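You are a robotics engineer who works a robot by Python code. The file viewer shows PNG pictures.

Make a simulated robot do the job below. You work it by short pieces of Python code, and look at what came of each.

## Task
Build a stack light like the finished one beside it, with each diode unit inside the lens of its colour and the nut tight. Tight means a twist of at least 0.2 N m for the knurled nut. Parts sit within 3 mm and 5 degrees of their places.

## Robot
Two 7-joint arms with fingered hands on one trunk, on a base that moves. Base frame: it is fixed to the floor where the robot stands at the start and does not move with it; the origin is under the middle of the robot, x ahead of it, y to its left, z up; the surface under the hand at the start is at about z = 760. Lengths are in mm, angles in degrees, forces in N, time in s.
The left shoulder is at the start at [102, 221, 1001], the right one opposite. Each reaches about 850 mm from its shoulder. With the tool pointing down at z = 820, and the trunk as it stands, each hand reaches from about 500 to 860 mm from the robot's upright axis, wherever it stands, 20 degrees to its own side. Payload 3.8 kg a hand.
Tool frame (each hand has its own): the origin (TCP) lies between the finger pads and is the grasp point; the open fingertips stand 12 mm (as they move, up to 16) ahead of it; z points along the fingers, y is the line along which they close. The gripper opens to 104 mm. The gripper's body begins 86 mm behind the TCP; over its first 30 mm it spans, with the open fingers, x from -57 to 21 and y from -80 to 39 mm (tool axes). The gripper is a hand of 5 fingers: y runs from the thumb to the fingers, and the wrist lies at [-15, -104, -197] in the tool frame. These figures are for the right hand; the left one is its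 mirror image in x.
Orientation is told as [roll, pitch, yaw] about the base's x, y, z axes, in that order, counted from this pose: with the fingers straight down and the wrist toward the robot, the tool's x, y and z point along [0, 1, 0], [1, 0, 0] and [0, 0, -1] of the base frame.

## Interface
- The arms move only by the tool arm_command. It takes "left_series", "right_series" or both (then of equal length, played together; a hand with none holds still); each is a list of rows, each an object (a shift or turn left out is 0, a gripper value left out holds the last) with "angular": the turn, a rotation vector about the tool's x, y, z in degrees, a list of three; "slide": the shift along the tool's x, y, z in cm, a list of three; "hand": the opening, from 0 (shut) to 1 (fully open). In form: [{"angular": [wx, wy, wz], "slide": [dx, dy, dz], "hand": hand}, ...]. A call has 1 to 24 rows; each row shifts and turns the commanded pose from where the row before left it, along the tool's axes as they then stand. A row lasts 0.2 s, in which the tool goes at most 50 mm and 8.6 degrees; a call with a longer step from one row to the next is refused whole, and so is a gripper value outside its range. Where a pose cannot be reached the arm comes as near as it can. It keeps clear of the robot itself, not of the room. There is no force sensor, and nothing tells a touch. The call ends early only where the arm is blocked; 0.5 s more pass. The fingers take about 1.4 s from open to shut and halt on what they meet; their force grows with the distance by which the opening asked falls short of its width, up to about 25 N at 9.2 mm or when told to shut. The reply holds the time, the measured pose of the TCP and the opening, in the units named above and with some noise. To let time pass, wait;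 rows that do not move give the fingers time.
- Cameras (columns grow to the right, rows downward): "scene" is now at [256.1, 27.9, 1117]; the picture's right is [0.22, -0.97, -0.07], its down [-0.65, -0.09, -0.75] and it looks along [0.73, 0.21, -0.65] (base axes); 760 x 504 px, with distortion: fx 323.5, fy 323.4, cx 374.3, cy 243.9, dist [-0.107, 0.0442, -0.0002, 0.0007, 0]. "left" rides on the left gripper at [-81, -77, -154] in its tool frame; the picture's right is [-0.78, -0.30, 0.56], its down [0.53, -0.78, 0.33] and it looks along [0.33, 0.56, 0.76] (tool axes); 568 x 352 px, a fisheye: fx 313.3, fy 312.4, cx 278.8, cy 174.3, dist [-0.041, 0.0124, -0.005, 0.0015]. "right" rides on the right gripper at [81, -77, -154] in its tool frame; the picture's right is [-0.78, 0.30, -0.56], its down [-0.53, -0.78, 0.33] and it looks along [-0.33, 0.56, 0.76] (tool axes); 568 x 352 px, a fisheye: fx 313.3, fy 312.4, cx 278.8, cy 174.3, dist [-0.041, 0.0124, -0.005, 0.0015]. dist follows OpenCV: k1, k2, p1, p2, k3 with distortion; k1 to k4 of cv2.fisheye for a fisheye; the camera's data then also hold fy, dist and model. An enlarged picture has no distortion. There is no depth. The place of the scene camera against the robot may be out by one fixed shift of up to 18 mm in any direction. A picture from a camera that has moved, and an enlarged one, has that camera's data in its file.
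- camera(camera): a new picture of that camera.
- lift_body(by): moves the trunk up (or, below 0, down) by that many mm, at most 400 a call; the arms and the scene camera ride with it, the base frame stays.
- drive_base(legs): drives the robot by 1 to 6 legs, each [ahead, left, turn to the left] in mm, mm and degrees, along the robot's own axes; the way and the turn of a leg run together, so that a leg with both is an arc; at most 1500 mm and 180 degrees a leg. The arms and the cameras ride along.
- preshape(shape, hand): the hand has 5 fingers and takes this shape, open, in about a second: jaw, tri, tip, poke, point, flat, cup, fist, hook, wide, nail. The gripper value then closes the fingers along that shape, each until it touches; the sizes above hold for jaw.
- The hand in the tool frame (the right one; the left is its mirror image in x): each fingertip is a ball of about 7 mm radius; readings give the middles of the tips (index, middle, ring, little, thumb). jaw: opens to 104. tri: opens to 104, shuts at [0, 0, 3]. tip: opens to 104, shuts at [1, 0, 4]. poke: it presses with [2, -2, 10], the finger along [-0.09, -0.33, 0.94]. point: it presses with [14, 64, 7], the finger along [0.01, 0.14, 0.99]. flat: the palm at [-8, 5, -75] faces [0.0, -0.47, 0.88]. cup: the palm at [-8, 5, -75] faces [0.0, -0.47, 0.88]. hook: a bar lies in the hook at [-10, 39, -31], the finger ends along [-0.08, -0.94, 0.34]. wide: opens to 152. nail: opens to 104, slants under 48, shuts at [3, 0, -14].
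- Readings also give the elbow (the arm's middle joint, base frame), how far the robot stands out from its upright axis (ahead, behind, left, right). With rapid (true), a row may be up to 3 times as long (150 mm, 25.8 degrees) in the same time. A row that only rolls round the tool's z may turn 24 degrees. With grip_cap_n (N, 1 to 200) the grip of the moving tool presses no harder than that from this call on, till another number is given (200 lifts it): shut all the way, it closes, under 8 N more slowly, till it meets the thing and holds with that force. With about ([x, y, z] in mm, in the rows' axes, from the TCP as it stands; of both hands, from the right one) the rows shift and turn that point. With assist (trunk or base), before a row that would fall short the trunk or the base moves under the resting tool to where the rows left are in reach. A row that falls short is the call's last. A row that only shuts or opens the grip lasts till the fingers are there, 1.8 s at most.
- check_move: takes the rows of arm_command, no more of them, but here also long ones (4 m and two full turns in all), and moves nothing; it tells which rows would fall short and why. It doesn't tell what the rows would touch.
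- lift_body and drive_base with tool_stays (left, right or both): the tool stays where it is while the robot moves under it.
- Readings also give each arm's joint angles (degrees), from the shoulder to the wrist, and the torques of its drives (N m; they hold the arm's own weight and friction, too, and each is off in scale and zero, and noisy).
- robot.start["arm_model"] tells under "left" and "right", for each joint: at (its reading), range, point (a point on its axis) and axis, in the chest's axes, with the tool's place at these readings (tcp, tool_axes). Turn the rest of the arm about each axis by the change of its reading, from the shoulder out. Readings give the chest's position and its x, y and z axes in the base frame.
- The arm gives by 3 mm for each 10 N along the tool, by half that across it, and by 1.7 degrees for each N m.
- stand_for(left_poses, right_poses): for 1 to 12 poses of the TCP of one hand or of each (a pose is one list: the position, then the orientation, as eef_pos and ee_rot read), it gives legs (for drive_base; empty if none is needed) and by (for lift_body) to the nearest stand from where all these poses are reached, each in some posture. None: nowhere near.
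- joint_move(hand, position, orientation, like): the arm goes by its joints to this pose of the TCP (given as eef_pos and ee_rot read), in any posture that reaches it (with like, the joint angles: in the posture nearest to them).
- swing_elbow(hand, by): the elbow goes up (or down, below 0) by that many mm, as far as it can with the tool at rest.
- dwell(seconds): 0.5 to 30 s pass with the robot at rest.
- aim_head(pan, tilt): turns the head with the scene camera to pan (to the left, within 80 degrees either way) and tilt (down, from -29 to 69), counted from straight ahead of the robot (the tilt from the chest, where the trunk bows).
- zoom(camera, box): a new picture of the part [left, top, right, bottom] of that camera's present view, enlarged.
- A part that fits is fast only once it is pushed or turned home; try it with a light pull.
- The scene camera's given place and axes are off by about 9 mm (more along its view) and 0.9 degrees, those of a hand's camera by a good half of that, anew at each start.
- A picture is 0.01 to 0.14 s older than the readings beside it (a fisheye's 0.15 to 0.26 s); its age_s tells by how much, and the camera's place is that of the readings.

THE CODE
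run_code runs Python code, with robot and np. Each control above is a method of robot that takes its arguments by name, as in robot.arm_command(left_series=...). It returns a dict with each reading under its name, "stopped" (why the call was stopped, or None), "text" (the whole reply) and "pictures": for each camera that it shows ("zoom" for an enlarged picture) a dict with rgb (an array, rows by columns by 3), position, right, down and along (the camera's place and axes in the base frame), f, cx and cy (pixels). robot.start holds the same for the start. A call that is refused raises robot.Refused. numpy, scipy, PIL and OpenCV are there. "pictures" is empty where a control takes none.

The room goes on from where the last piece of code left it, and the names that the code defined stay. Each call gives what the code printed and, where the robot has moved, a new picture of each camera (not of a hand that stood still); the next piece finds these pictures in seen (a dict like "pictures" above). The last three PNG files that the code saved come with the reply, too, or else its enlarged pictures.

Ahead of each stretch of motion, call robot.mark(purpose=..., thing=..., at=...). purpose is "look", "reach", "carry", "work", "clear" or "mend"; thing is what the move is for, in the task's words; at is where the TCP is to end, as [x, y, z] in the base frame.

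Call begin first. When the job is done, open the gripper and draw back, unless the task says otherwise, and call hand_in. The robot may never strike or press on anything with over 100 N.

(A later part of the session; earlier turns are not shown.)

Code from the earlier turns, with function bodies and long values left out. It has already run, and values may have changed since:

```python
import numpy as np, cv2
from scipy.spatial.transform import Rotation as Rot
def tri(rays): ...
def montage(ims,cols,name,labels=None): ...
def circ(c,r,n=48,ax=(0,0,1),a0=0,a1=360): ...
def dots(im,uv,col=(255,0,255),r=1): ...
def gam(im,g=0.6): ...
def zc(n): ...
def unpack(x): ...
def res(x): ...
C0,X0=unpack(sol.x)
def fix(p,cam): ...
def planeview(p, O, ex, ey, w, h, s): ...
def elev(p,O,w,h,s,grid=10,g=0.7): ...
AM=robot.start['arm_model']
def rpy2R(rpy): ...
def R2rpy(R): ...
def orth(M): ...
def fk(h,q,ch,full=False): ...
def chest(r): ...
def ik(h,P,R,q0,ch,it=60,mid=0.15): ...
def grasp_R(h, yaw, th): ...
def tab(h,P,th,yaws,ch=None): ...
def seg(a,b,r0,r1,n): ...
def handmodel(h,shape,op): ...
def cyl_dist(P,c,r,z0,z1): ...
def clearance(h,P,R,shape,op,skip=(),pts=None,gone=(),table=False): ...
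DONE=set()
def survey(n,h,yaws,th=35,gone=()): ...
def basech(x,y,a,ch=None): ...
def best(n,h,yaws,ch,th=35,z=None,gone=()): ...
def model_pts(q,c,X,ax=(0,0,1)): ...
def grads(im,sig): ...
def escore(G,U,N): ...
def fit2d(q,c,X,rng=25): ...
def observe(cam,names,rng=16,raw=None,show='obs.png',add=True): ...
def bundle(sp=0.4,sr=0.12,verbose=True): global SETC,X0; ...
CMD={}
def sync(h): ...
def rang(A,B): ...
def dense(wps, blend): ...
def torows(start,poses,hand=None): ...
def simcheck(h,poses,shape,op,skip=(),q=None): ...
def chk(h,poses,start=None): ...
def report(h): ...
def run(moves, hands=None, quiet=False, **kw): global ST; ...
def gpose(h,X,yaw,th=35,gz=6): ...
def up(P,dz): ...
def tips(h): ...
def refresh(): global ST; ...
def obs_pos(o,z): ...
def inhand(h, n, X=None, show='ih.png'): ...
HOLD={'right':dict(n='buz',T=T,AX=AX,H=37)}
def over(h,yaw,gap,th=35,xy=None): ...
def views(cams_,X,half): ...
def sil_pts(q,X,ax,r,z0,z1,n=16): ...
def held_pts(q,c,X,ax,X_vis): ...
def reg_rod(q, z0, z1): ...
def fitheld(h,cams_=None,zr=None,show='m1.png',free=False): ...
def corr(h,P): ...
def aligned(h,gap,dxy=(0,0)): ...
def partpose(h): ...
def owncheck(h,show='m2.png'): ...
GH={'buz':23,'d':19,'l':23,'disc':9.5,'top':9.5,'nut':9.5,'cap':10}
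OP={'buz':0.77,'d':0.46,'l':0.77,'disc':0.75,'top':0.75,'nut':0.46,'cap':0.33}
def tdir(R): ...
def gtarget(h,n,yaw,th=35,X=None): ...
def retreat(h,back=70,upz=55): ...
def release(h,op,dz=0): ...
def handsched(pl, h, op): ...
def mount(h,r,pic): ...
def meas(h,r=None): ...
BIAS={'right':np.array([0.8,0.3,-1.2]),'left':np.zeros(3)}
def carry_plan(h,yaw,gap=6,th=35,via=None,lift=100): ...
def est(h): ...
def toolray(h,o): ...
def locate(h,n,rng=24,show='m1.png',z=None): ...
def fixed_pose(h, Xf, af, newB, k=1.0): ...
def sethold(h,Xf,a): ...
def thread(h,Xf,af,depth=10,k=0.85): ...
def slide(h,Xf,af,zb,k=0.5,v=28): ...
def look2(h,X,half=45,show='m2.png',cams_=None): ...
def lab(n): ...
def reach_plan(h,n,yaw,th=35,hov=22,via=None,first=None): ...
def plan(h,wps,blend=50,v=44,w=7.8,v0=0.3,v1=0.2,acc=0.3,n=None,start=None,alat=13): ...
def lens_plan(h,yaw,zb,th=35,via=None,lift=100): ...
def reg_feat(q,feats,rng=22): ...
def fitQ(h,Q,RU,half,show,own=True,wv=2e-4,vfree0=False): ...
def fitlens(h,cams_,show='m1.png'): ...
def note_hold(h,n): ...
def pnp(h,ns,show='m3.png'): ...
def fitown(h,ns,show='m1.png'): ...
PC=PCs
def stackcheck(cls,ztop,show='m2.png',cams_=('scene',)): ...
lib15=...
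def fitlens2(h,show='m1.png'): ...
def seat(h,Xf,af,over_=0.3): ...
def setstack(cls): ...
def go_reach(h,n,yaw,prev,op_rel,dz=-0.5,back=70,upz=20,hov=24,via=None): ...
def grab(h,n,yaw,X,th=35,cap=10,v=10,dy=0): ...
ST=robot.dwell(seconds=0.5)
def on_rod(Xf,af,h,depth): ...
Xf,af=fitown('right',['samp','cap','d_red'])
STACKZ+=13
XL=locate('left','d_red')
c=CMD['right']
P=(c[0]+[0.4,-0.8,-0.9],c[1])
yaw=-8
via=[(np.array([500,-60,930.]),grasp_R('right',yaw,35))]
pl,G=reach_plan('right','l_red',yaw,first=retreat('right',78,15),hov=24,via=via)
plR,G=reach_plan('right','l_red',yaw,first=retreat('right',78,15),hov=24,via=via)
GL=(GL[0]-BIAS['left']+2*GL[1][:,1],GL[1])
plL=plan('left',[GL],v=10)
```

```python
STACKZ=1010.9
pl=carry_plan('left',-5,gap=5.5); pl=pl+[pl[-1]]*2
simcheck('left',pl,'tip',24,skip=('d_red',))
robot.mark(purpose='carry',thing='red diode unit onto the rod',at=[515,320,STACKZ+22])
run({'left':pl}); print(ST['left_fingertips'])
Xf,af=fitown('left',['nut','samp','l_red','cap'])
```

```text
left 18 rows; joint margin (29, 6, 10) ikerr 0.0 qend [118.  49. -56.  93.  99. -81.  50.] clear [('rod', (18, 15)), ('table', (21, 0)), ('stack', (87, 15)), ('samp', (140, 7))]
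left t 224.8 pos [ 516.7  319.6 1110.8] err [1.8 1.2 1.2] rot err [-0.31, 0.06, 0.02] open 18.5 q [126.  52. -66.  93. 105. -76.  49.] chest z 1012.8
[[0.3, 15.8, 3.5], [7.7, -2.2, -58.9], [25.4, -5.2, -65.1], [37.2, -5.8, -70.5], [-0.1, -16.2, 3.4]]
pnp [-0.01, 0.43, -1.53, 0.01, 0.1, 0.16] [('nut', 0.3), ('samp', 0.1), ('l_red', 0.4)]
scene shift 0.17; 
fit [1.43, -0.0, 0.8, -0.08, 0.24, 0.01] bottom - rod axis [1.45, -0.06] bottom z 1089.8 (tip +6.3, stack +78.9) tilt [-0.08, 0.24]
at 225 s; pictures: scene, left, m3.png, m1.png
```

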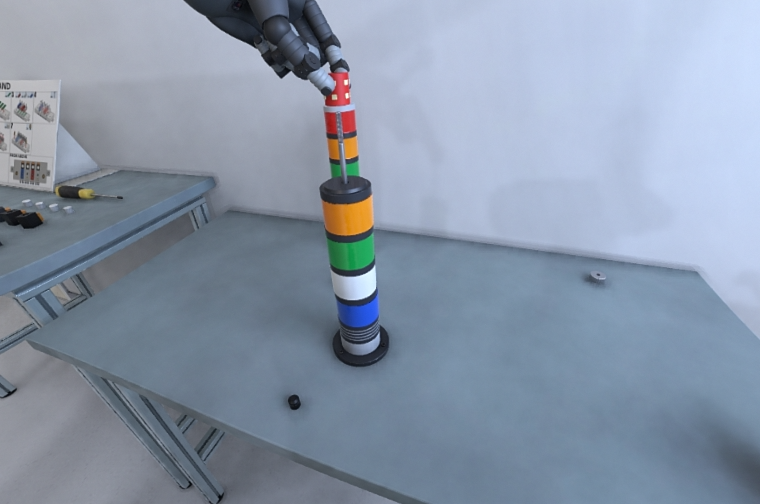

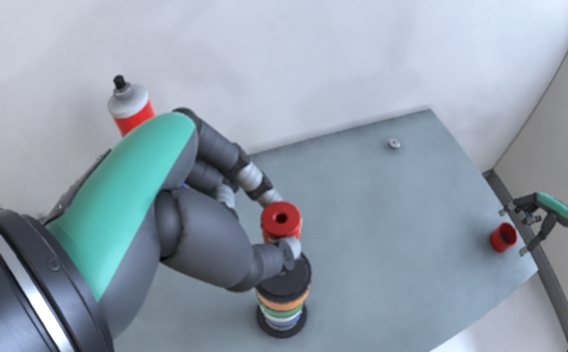

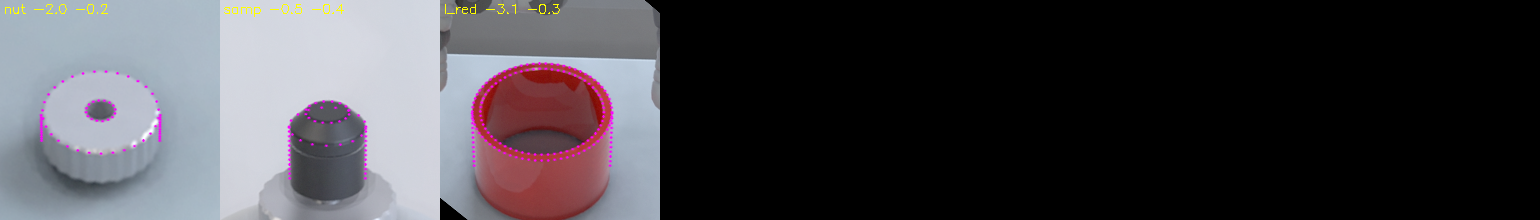

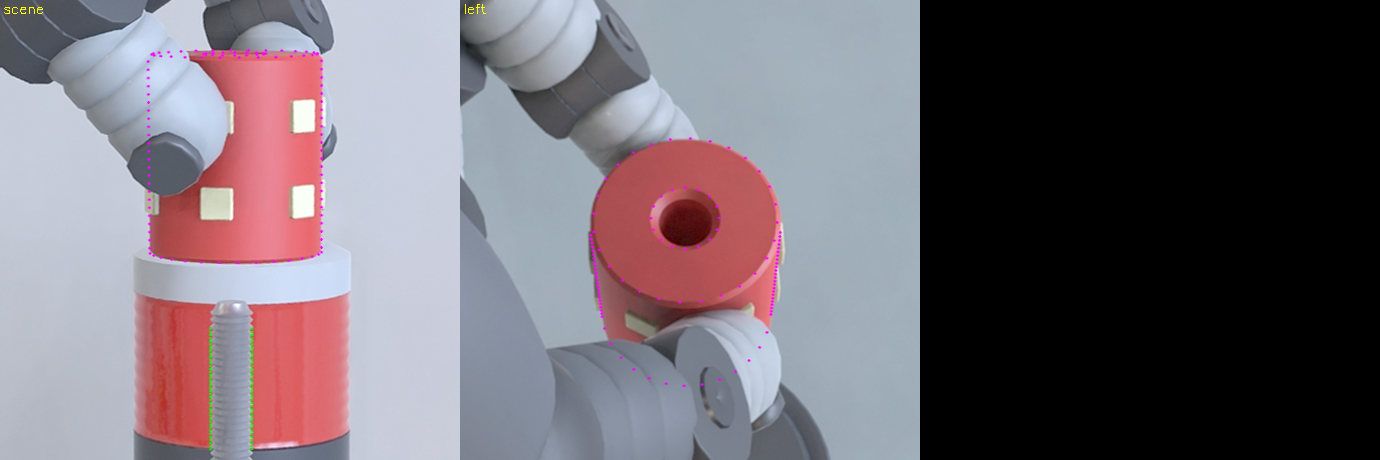

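```python
thread('left',Xf-[0.3,0,0],af,depth=12,k=0.4)
Xf,af=fitown('left',['nut','samp','l_red'])
if on_rod(Xf,af,'left',12):
    slide('left',Xf,af,STACKZ+0.3,k=0.4)
    V=look2('left',np.r_[X0['rodtop'][:2],STACKZ+5],45,cams_=['scene','left'])
    DONE.add('d_red')
    for yaw in (0,10,20,30):
        pl,G=reach_plan('left','top',yaw,first=retreat('left',75,10),hov=24,via=[(np.array([625,405,960.]),grasp_R('left',yaw,35))])
        print(yaw); simcheck('left',pl[3:]+[G],'tip',80,skip=('top',))
```

```text
[[0.3, 15.8, 3.5], [7.7, -2.2, -58.9], [25.4, -5.2, -65.1], [37.2, -5.8, -70.5], [-0.9, -17.0, 3.8]]
pnp [-0.5, 0.19, -0.74, 0.07, 0.01, 0.11] [('nut', 0.4), ('samp', 0.0), ('l_red', 0.3)]
scene shift 0.15; 
fit [0.75, -0.5, 0.28, 0.39, -3.0, 0.3] bottom - rod axis [0.65, 0.23] bottom z 1071.8 (tip -11.7, stack +60.9) tilt [0.34, -2.85]
at 227 s; pictures: scene, left, m3.png, m1.png
```

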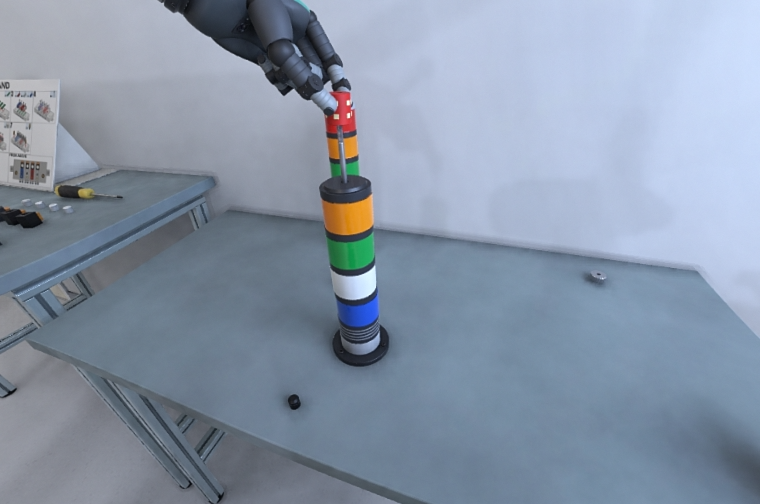

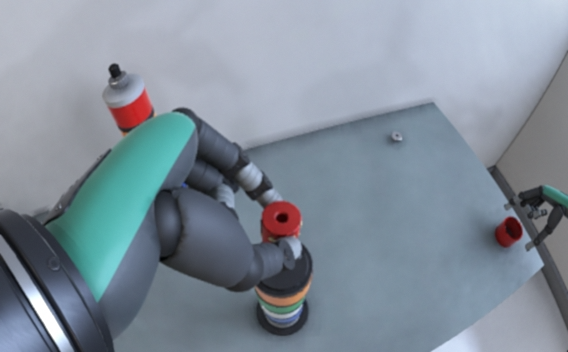

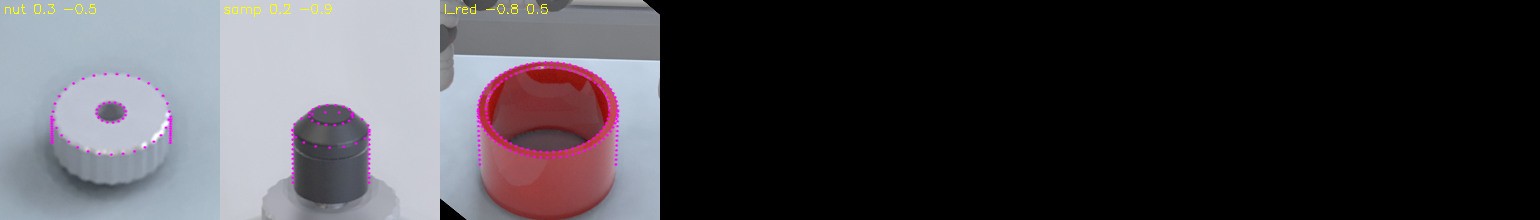

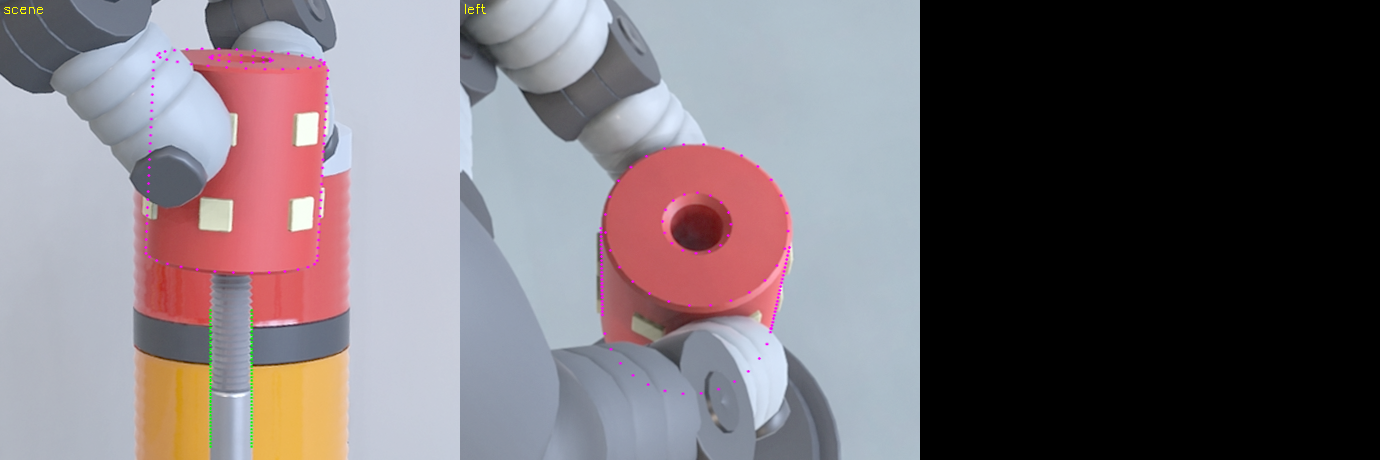

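```python
c=CMD['left']; B=Xf-af*28
A=(c[0]+[-0.3,0.9,-6],c[1]); E=(c[0]+[-0.3,0.9,STACKZ+0.3-B[2]],c[1])
pl=plan('left',[A,E],blend=5,v=20,v0=0.15,v1=0.08,acc=0.22)
run({'left':pl}); print(ST['left_fingertips'])
V=look2('left',np.r_[X0['rodtop'][:2],STACKZ+5],45,cams_=['scene','left'])
DONE.add('d_red')
for yaw in (0,10,20,30):
    pl,G=reach_plan('left','top',yaw,first=retreat('left',75,10),hov=24,via=[(np.array([625,405,960.]),grasp_R('left',yaw,35))])
    print(yaw); simcheck('left',pl[3:]+[G],'tip',80,skip=('top',))
XR=locate('right','l_red')
```

```text
left t 229.3 pos [ 513.   320.5 1031.4] err [-0.4  1.2  0.7] rot err [0.1, 0.09, -0.16] open 18.3 q [118.  59. -70. 104. 102. -67.  49.] chest z 1012.3
[[0.3, 17.2, 4.5], [7.7, -2.2, -58.9], [25.4, -5.2, -65.1], [37.2, -5.8, -70.5], [-0.2, -16.5, 3.8]]
0
left 11 rows; joint margin (46, 6, 0) ikerr 0.0 qend [ 83.  46. -63.  77.  89. -47.  25.] clear [('table', (0, 10)), ('samp', (31, 7)), ('stack', (39, 7)), ('flange', (53, 10))]
10
left 11 rows; joint margin (46, 6, 0) ikerr 0.0 qend [ 86.  50. -69.  85.  77. -42.  47.] clear [('table', (0, 10)), ('stack', (26, 7)), ('samp', (30, 10)), ('flange', (49, 10))]
20
left 11 rows; joint margin (47, 6, 0) ikerr 0.0 qend [ 87.  52. -73.  91.  61. -43.  70.] clear [('table', (0, 10)), ('stack', (15, 7)), ('samp', (32, 10)), ('rod', (40, 7))]
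30
left 12 rows; joint margin (45, 4, 2) ikerr 0.0 qend [ 87.  51. -73.  95.  47. -49.  89.] clear [('table', (0, 11)), ('stack', (7, 8)), ('rod', (32, 7)), ('samp', (34, 11))]
l_red seen at [ 431.9 -155.6  795.6] moved [ 2.1 -1.   0. ] (camera pose gives [ 432.1 -155.7  795.6] )
at 229 s; pictures: scene, left, m2.png, m1.png
```

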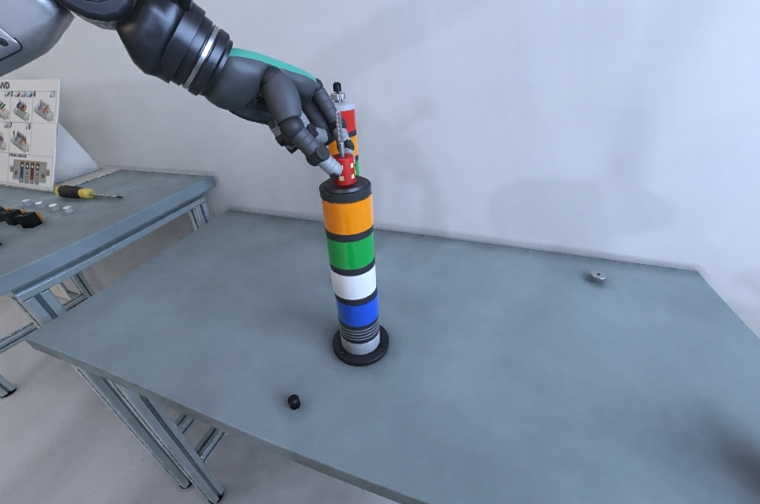

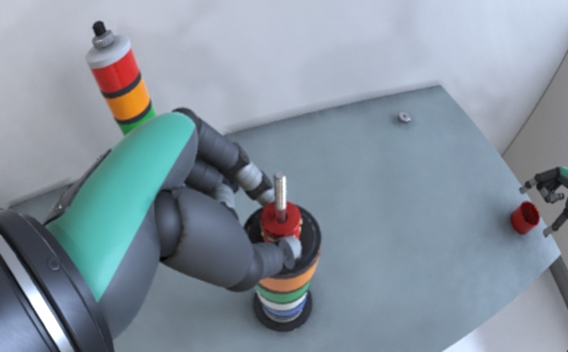

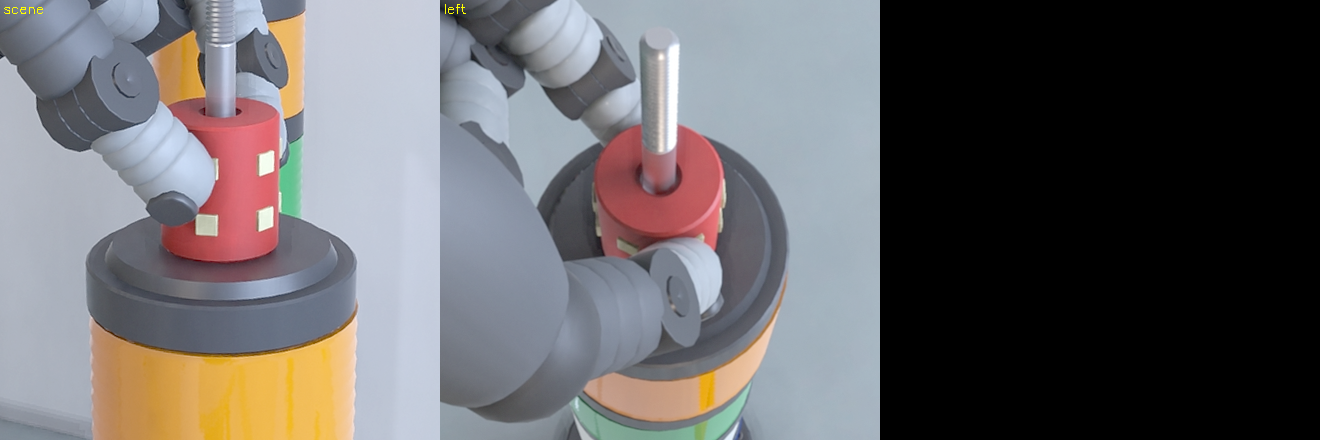

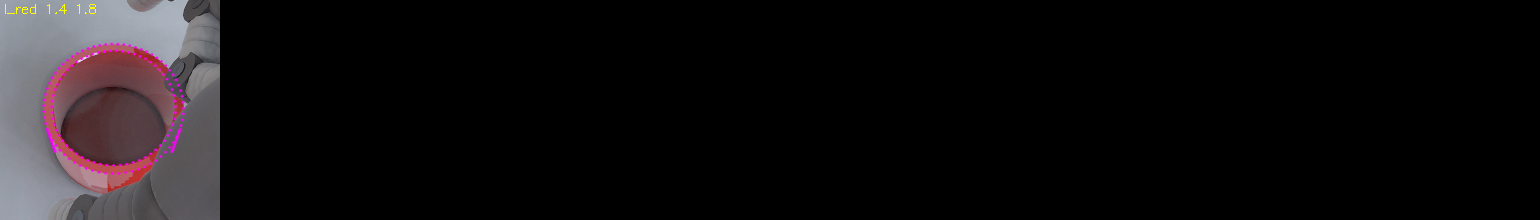

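```python
yawL=-2; via=[(np.array([628,405,960.]),grasp_R('left',yawL,35))]
pl,G=reach_plan('left','top',yawL,first=retreat('left',75,10),hov=24,via=via)
simcheck('left',pl[:3],'tip',44); simcheck('left',pl[3:]+[G],'tip',80,skip=('top',))
robot.mark(purpose='clear',thing='red diode unit',at=retreat('left',75,10)[0].tolist())
release('left',0.42,-0.3)
plL,G=reach_plan('left','top',yawL,first=retreat('left',75,10),hov=24,via=via); plL=plL+[plL[-1]]
GR=gtarget('right','l_red',-8,X=XR); GR=(GR[0]-BIAS['right']+2*GR[1][:,1],GR[1]); plR=plan('right',[GR],v=10)
robot.mark(purpose='reach',thing='red lens (right hand) and grey top cover (left hand)',at=GR[0].tolist())
run({'left':plL,'right':plR+[GR]*2},{'left':handsched(plL,'left',OP['top']),'right':[None]*(len(plR)+1)+[0.0]},grip_cap_n=9)
print(ST['right_fingertips'])
note_hold('right','l_red')
p0=CMD['right']
via=[(p0[0]+[10,8,70],p0[1]),(np.array([512,225,1144.]),grasp_R('right',22,35))]
pl=lens_plan('right',28,STACKZ+5,via=via); pl=pl+[pl[-1]]*2
simcheck('right',pl,'tip',56,skip=('l_red','stack')); chk('right',pl)
B_=np.array([p+R@HOLD['right']['T']-[0,0,36]-X0['rodtop']+BIAS['right'] for p,R in pl]); print(B_[-13:])
```

```text
left 3 rows; joint margin (41, 4, 0) ikerr 0.0 qend [113.  62. -63.  97. 104. -71.  40.] clear [('stack', (10, 0)), ('rod', (20, 0)), ('samp', (156, 2)), ('table', (208, 2))]
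left 11 rows; joint margin (46, 6, 0) ikerr 0.0 qend [ 83.  45. -62.  75.  91. -48.  21.] clear [('table', (0, 10)), ('samp', (31, 7)), ('stack', (42, 7)), ('flange', (54, 10))]
left t 234.4 pos [646.3 379.1 797.9] err [-0.2  0.3  2.2] rot err [0.15, -0.05, -0.21] open 77.3 q [ 95.  48. -78.  76. 101. -44.  22.] chest z 1013.2
right t 234.4 pos [ 433.7 -156.3  789.9] err [0.3 1.7 1.5] rot err [0.18, 0.27, 0.3] open 50.3 q [  95.  119.  -91.  132.  -77.   28. -152.] chest z 1013.2
[[-0.5, 31.9, 4.1], [-9.7, -2.8, -51.5], [-24.7, -6.5, -60.6], [-35.7, -8.0, -65.2], [-0.1, -32.9, 2.5]]
l_red seen at [ 433.  -157.2  795.6] moved [ 3.1 -2.6  0. ] (camera pose gives [ 433.8 -155.6  795.6] )
in hand [ 4.6 -0.7 -5.5]
right 22 rows; joint margin (10, 4, 3) ikerr 0.0 qend [ 119.   22.  -70.   86.  -88.   65. -122.] clear [('rod', (18, 18)), ('table', (31, 0)), ('samp', (179, 17)), ('flange', (263, 19))]
check: every row is in reach
right fingertips at the last pose, as now bent (base frame): [[543.0, 335.0, 1043.0], [531.0, 284.0, 1084.0], [535.0, 266.0, 1081.0], [540.0, 256.0, 1079.0], [486.0, 304.0, 1044.0]]
[[ -20.1 -185.5  -39.5]
 [ -13.2 -147.7  -10.6]
 [  -6.8 -107.6   15.1]
 [  -2.7  -67.6   29.6]
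 [  -1.2  -34.7   31.9]
 [  -0.4  -12.    28.6]
 [  -0.    -1.1   14. ]
 [  -0.     0.   -14.3]
 [  -0.     0.   -42. ]
 [  -0.     0.   -59.7]
 [  -0.     0.   -67.6]
 [  -0.     0.   -67.6]
 [  -0.     0.   -67.6]]
at 234 s; pictures: scene, right, left, ih.png
```

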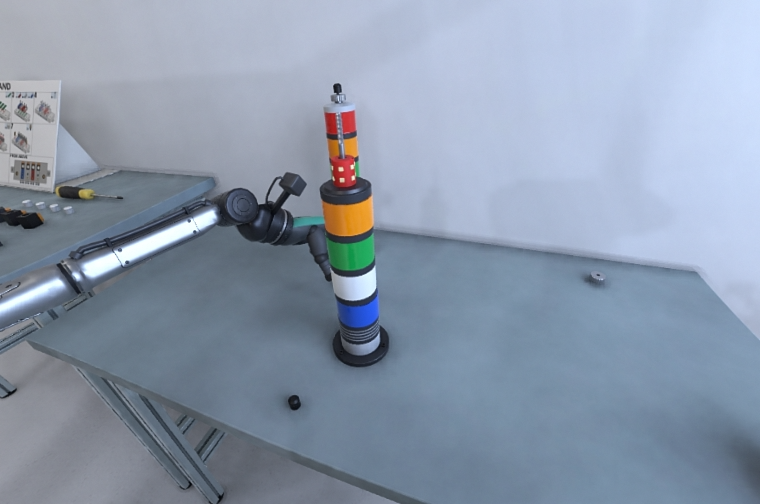

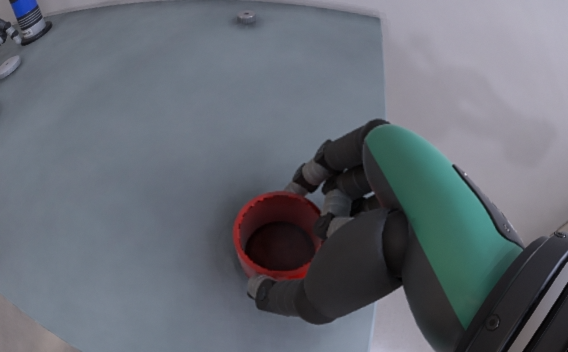

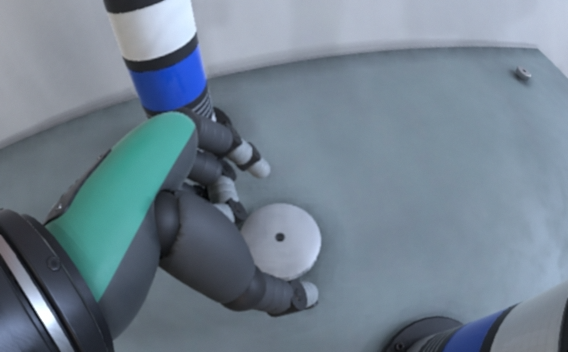

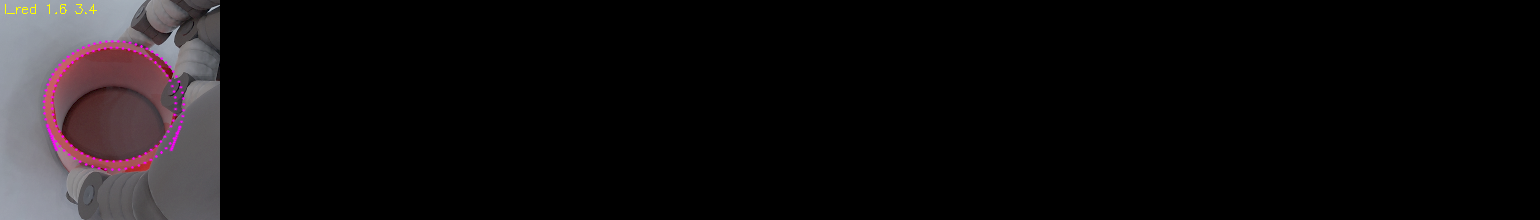

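```python
robot.mark(purpose='carry',thing='red lens over the rod onto the disc',at=(pl[-1][0]-[0,0,8]).tolist())
run({'right':pl}); print(ST['right_fingertips'])
lib15=lib15.replace("(2.9,X[2]-2,X[2]+45)","(2.9,X[2]-2,min(X[2]+45,1081))").replace("STACKZ+32,X[2]+50)","STACKZ+32,min(X[2]+50,1081))"); exec(lib15)
Xf,af=fitlens2('right')
```

```text
right t 238.9 pos [ 515.5  318.1 1045.5] err [0.4 0.8 0.8] rot err [0.06, 0.2, -0.19] open 49.2 q [ 116.   21.  -67.   86.  -91.   68. -122.] chest z 1014.9
[[-0.5, 31.9, 4.1], [-9.5, -1.8, -57.7], [-24.7, -5.3, -65.5], [-36.7, -5.8, -71.2], [-0.1, -32.9, 2.5]]
scene shift 0.20; own shift [-1.93, 1.12, -1.22]; 
fit [2.33, 0.05, -0.54, -0.19, 0.04, -0.3] bottom - rod axis [2.39, 0.04] bottom z 1015.4 (tip -68.1, stack +4.5) tilt [-0.19, 0.04]
at 239 s; pictures: scene, right, m1.png
```

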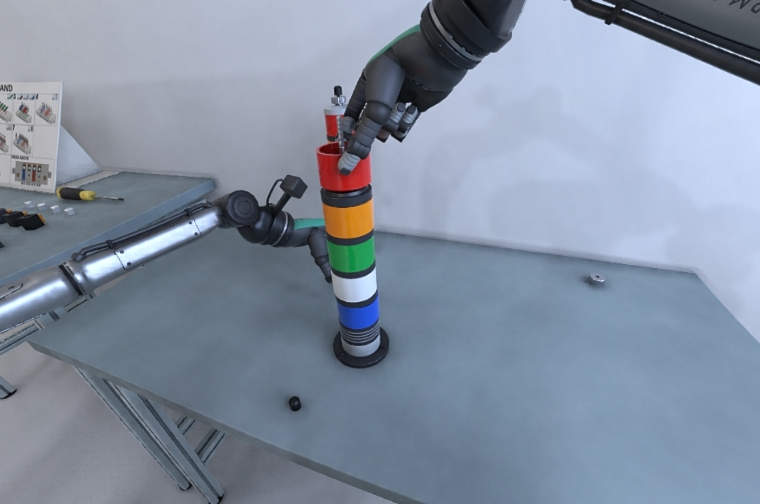

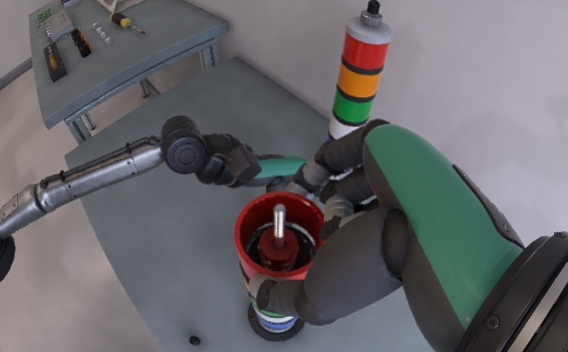

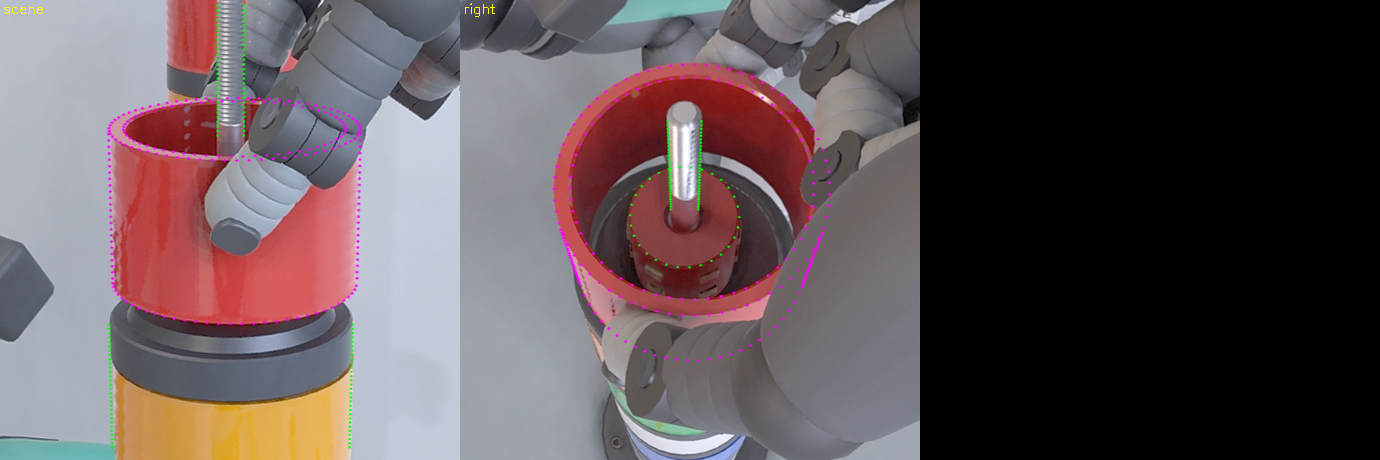

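```python
seat('right',Xf,af,over_=0.5)
Xf,af=fitlens2('right')
XL=locate('left','top',show='m2.png')
```

```text
right t 240.8 pos [ 514.   318.3 1039.4] err [0.9 1.  2.6] rot err [0.0, -0.06, -0.07] open 49.2 q [ 116.   22.  -67.   87.  -92.   67. -122.] chest z 1014.8
[[-0.5, 31.9, 4.1], [-9.5, -1.8, -57.7], [-24.7, -5.3, -65.5], [-36.7, -5.8, -71.2], [-0.1, -32.9, 2.5]]
scene shift 0.20; own shift [-1.18, 1.62, -0.41]; 
fit [0.34, 1.19, 1.49, -0.43, -0.22, -0.47] bottom - rod axis [0.76, 1.26] bottom z 1008.9 (tip -74.6, stack -2.0) tilt [-0.45, -0.22]
top seen at [646.6 379.1 775.4] moved [0.2 0.9 0. ] (camera pose gives [646.4 378.3 775.4] )
at 241 s; pictures: scene, right, m1.png, m2.png
```

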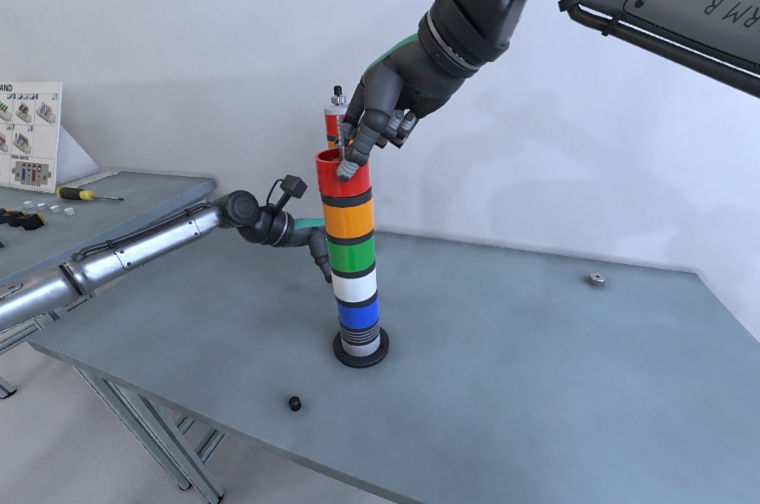

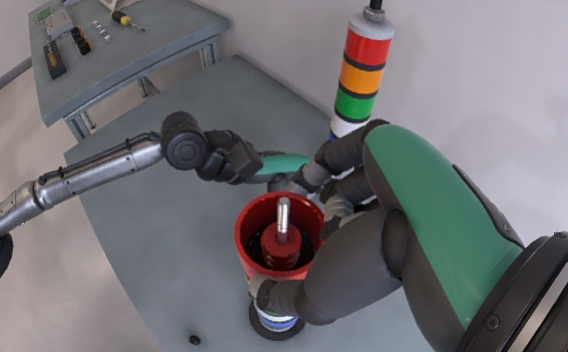

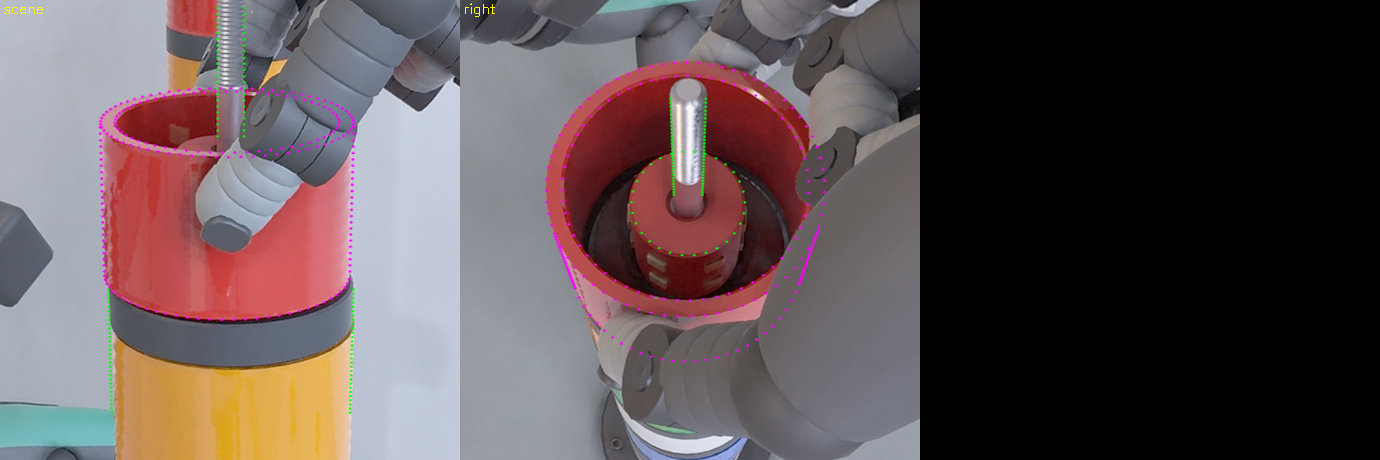

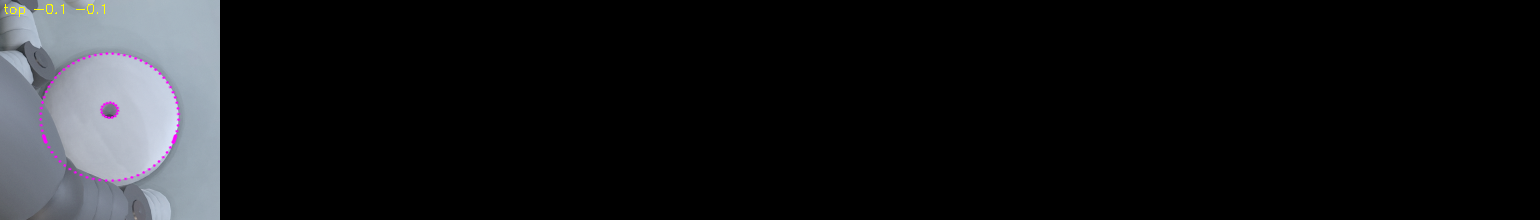

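```python
def yawrange(h,P,th,ch,q0,y0,pitch=0):
    out=[]
    Rf=lambda y: grasp_R(h,y,th)@Rot.from_euler('x',pitch,degrees=True).as_matrix()
    qm,ep,er,_=ik(h,np.array(P,float),Rf(y0),q0,ch,80)
    if ep>1: return None
    lo,hi=np.array(AM[h]['range']).T
    for sg in (-1,1):
        q=qm.copy(); y=y0
        while abs(y-y0)<200:
            q2,ep,er,pts=ik(h,np.array(P,float),Rf(y+sg*5),q,ch,22,mid=0.3)
            m=np.minimum(q2-lo,hi-q2)
            if ep>0.7 or er>0.3: break
            q=q2; y+=sg*5
        out.append((y,int(m.argmin()+1),q.round(0).astype(int).tolist()))
    return out
ch=chest(ST)
for h,q0,y0 in (('right',[130,20,-65,80,-90,100,-100],20),('left',[130,55,-65,95,95,-105,40],0)):
    for dz in (0,100,200):
        ch2=(ch[0]+[0,0,dz],ch[1])
        print(h,dz,yawrange(h,[514,318,1085],0,ch2,q0,y0))
```

```text
right 0 [(-35, 2, [148, -23, -98, 33, -89, 110, -93]), (60, 7, [131, 7, -71, 64, -84, 82, -170])]
right 100 [(-50, 2, [141, -22, -104, 43, -85, 111, -69]), (65, 7, [121, 13, -76, 78, -87, 72, -171])]
right 200 [(-60, 2, [130, -23, -107, 46, -87, 110, -54]), (65, 7, [116, 17, -85, 86, -92, 61, -167])]
left 0 [(-105, 6, [128, 23, -68, 49, 125, -112, -63]), (70, 6, [155, 16, -108, 74, 98, -115, 108])]
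left 100 [(-130, 6, [121, 23, -78, 53, 129, -115, -89]), (95, 6, [149, 12, -117, 75, 108, -115, 136])]
left 200 [(-150, 6, [116, 21, -88, 55, 127, -115, -112]), (130, 6, [138, 7, -124, 65, 122, -115, 168])]
at 241 s; pictures: none, as the robot has not moved
```

```python
DONE.add('l_red'); STACKZ+=33.1; GH['top']=9.6; GH['nut']=10.5
c=CMD['right']; P=(c[0]+[-0.6,-1.2,-1.2],c[1])
yawN=-20
pl,G=reach_plan('right','nut',yawN,th=0,first=retreat('right',78,15),hov=24)
simcheck('right',pl[:3],'tip',78); simcheck('right',pl[3:]+[G],'tip',50,skip=('nut',)); chk('right',pl+[G])
robot.mark(purpose='clear',thing='red lens',at=retreat('right',78,15)[0].tolist())
run({'right':[P,P,P]},{'right':[None,None,0.75]},quiet=True)
plR,G=reach_plan('right','nut',yawN,th=0,first=retreat('right',78,15),hov=24); plR=plR+[plR[-1]]*2
GL=gtarget('left','top',yawL,X=XL); GL=(GL[0]-BIAS['left']+1.5*GL[1][:,1],GL[1]); plL=plan('left',[GL],v=8)
robot.mark(purpose='reach',thing='grey top cover (left hand) and knurled nut (right hand)',at=GL[0].tolist())
run({'right':plR,'left':plL+[GL]*2},{'left':[None]*(len(plL)+1)+[0.0],'right':handsched(plR,'right',OP['nut'])},grip_cap_n=9)
print(ST['left_fingertips'])
note_hold('left','top')
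stackcheck('l',STACKZ)
V=look2('left',XL-[0,0,5],48,cams_=['left','right'],show='m1.png')
```

```text
right 3 rows; joint margin (42, 7, 2) ikerr 0.0 qend [ 116.   29.  -66.   86.  -86.   69. -130.] clear [('stack', (10, 0)), ('rod', (29, 0)), ('samp', (177, 0)), ('wall', (230, 2))]
right 14 rows; joint margin (41, 7, 0) ikerr 0.0 qend [ 111.   36.  -99.   63. -117.   63. -118.] clear [('table', (2, 13)), ('wall', (25, 11)), ('stack', (77, 0)), ('rod', (102, 0))]
check: every row is in reach
right fingertips at the last pose, as now bent (base frame): [[778.0, -67.0, 771.0], [743.0, -64.0, 833.0], [735.0, -78.0, 841.0], [730.0, -89.0, 846.0], [717.0, -45.0, 772.0]]
right t 247.0 pos [748.7 -57.4 797.1] err [ 0.5  0.  -0.4] rot err [-0.03, -0.1, 0.02] open 47.7 q [ 106.   37.  -86.   64. -124.   69. -122.] chest z 1014.9
left t 247.0 pos [647.3 380.7 772.4] err [-0.9  1.1  1.4] rot err [0.11, -0.07, -0.16] open 49.7 q [ 92.  47. -77.  74. 102. -42.  19.] chest z 1014.9
[[-0.2, 30.3, 4.3], [8.4, -3.4, -57.5], [25.4, -5.4, -64.7], [37.2, -6.2, -70.5], [-0.6, -34.9, 3.7]]
top seen at [646.8 378.  775.4] moved [ 0.3 -0.1  0. ] (camera pose gives [646.  377.6 775.4] )
in hand [-4.4 -1.3 -1. ]
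scene stack top at z 1043.4 (expected 1044.0), side -0.2
at 247 s; pictures: scene, right, left, ih.png, m2.png, m1.png
```

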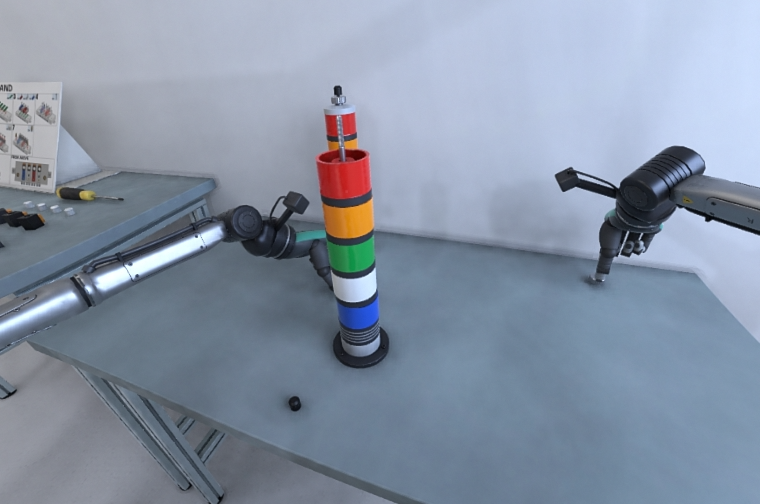

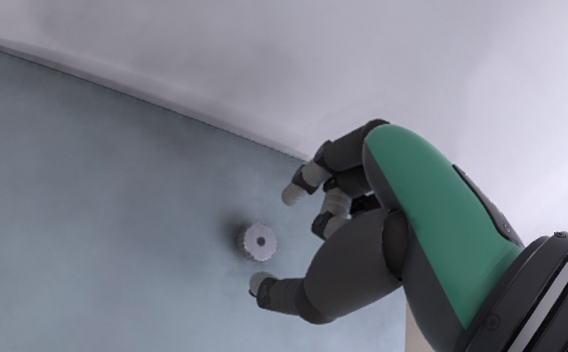

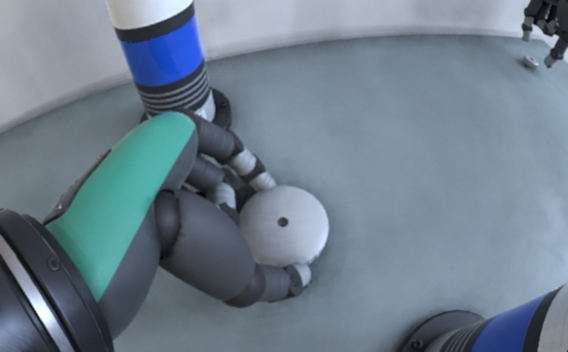

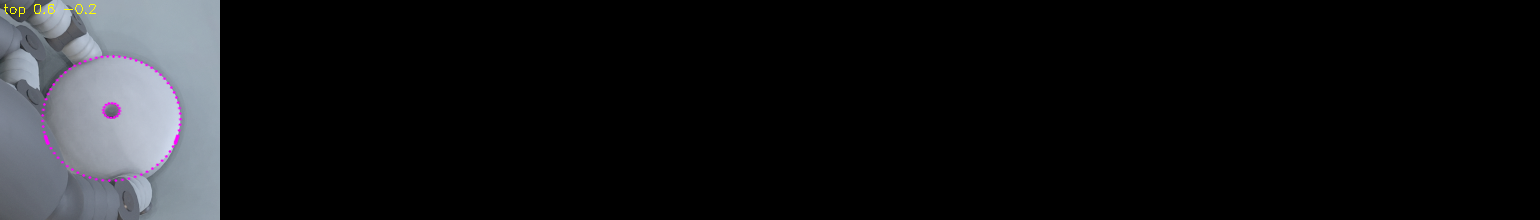

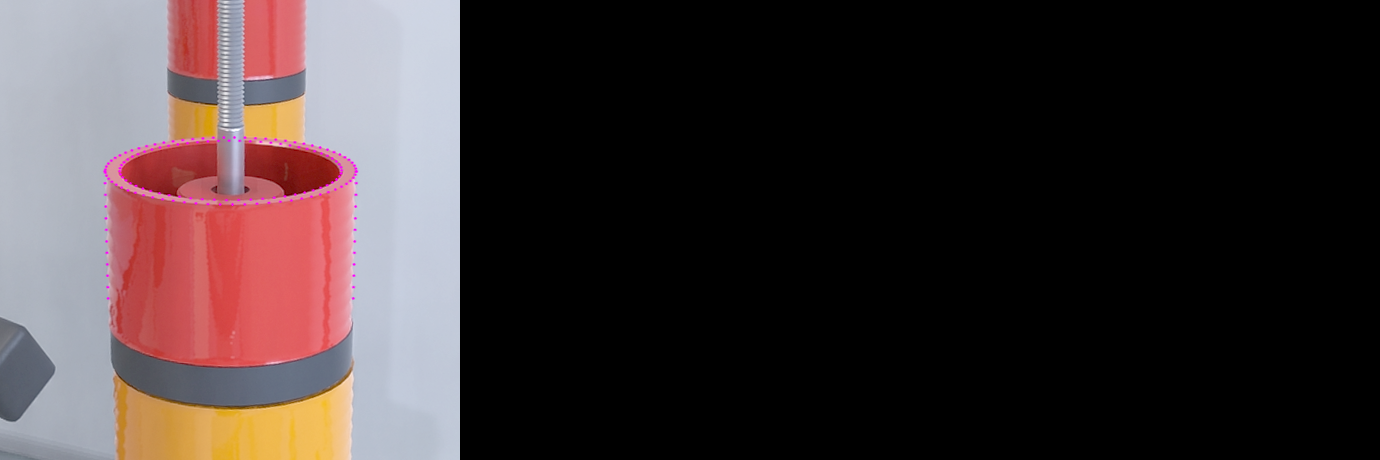

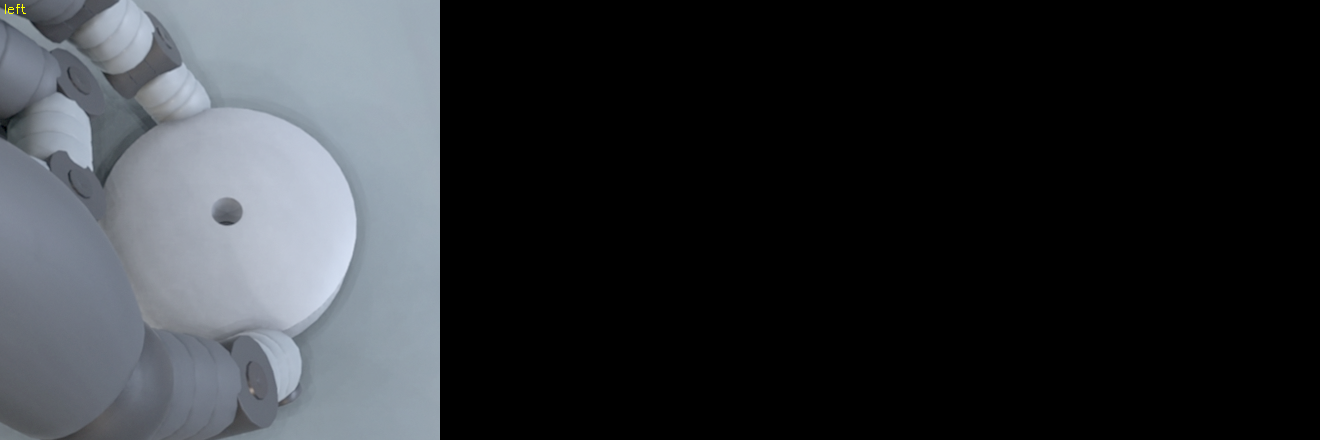

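```python
STACKZ=1043.6; HOLD['left']['H']=15.8
PC['top']=[(3.3,0,'a'),(28,-3.7,'a'),(28,-12.7,'f'),(23,-15.8,'f')]
p0=CMD['left']
via=[(p0[0]+[0,2,120],p0[1]),(np.array([615,385,1132.]),grasp_R('left',-4,35))]
pl=carry_plan('left',-5,gap=5.5,via=via); pl=pl+[pl[-1]]*2
simcheck('left',pl,'tip',56,skip=('top',))
B_=np.array([p+R@HOLD['left']['T']-[0,0,16]-X0['rodtop']+BIAS['left'] for p,R in pl]); print(B_[-11:])
r_=np.hypot(B_[:,0],B_[:,1]); assert not np.any((r_>15)&(r_<75)&(B_[:,2]<12))
robot.mark(purpose='carry',thing='grey top cover onto the rod',at=[515,320,STACKZ+10])
run({'left':pl}); print(ST['left_fingertips'])
Xf,af=fitown('left',['nut','samp',setstack('l')])
```

```text
left 18 rows; joint margin (31, 6, 10) ikerr 0.0 qend [115.  50. -55.  95.  99. -80.  50.] clear [('table', (12, 0)), ('rod', (24, 15)), ('samp', (32, 0)), ('stack', (44, 0))]
[[109.4  64.7 -37.7]
 [101.8  63.3  -3.6]
 [ 88.6  57.   18.6]
 [ 70.1  46.1  29.7]
 [ 44.7  29.6  30.5]
 [ 22.   14.6  27.9]
 [  6.7   4.5  24.7]
 [  0.3   0.2  13.9]
 [  0.    0.    5.3]
 [  0.    0.    5.3]
 [  0.    0.    5.3]]
left t 251.0 pos [ 517.4  319.6 1099.6] err [ 1.4  0.4 -0.9] rot err [-0.07, 0.2, 0.04] open 49.8 q [124.  53. -68.  94. 105. -74.  48.] chest z 1017.8
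[[-0.2, 30.3, 4.3], [9.2, -2.2, -57.8], [25.0, -4.3, -66.3], [36.5, -5.7, -70.9], [-0.6, -33.3, 3.0]]
pnp [0.9, -0.74, -2.05, 0.01, 0.05, 0.05] [('nut', 0.1), ('samp', 0.1), ('l_s', 10.0)]
scene shift 0.29; 
fit [0.12, -1.7, 0.93, -0.91, -1.25, -0.32] bottom - rod axis [0.24, -1.53] bottom z 1089.9 (tip +6.4, stack +46.3) tilt [-0.91, -1.25]
at 251 s; pictures: scene, left, m3.png, m1.png
```

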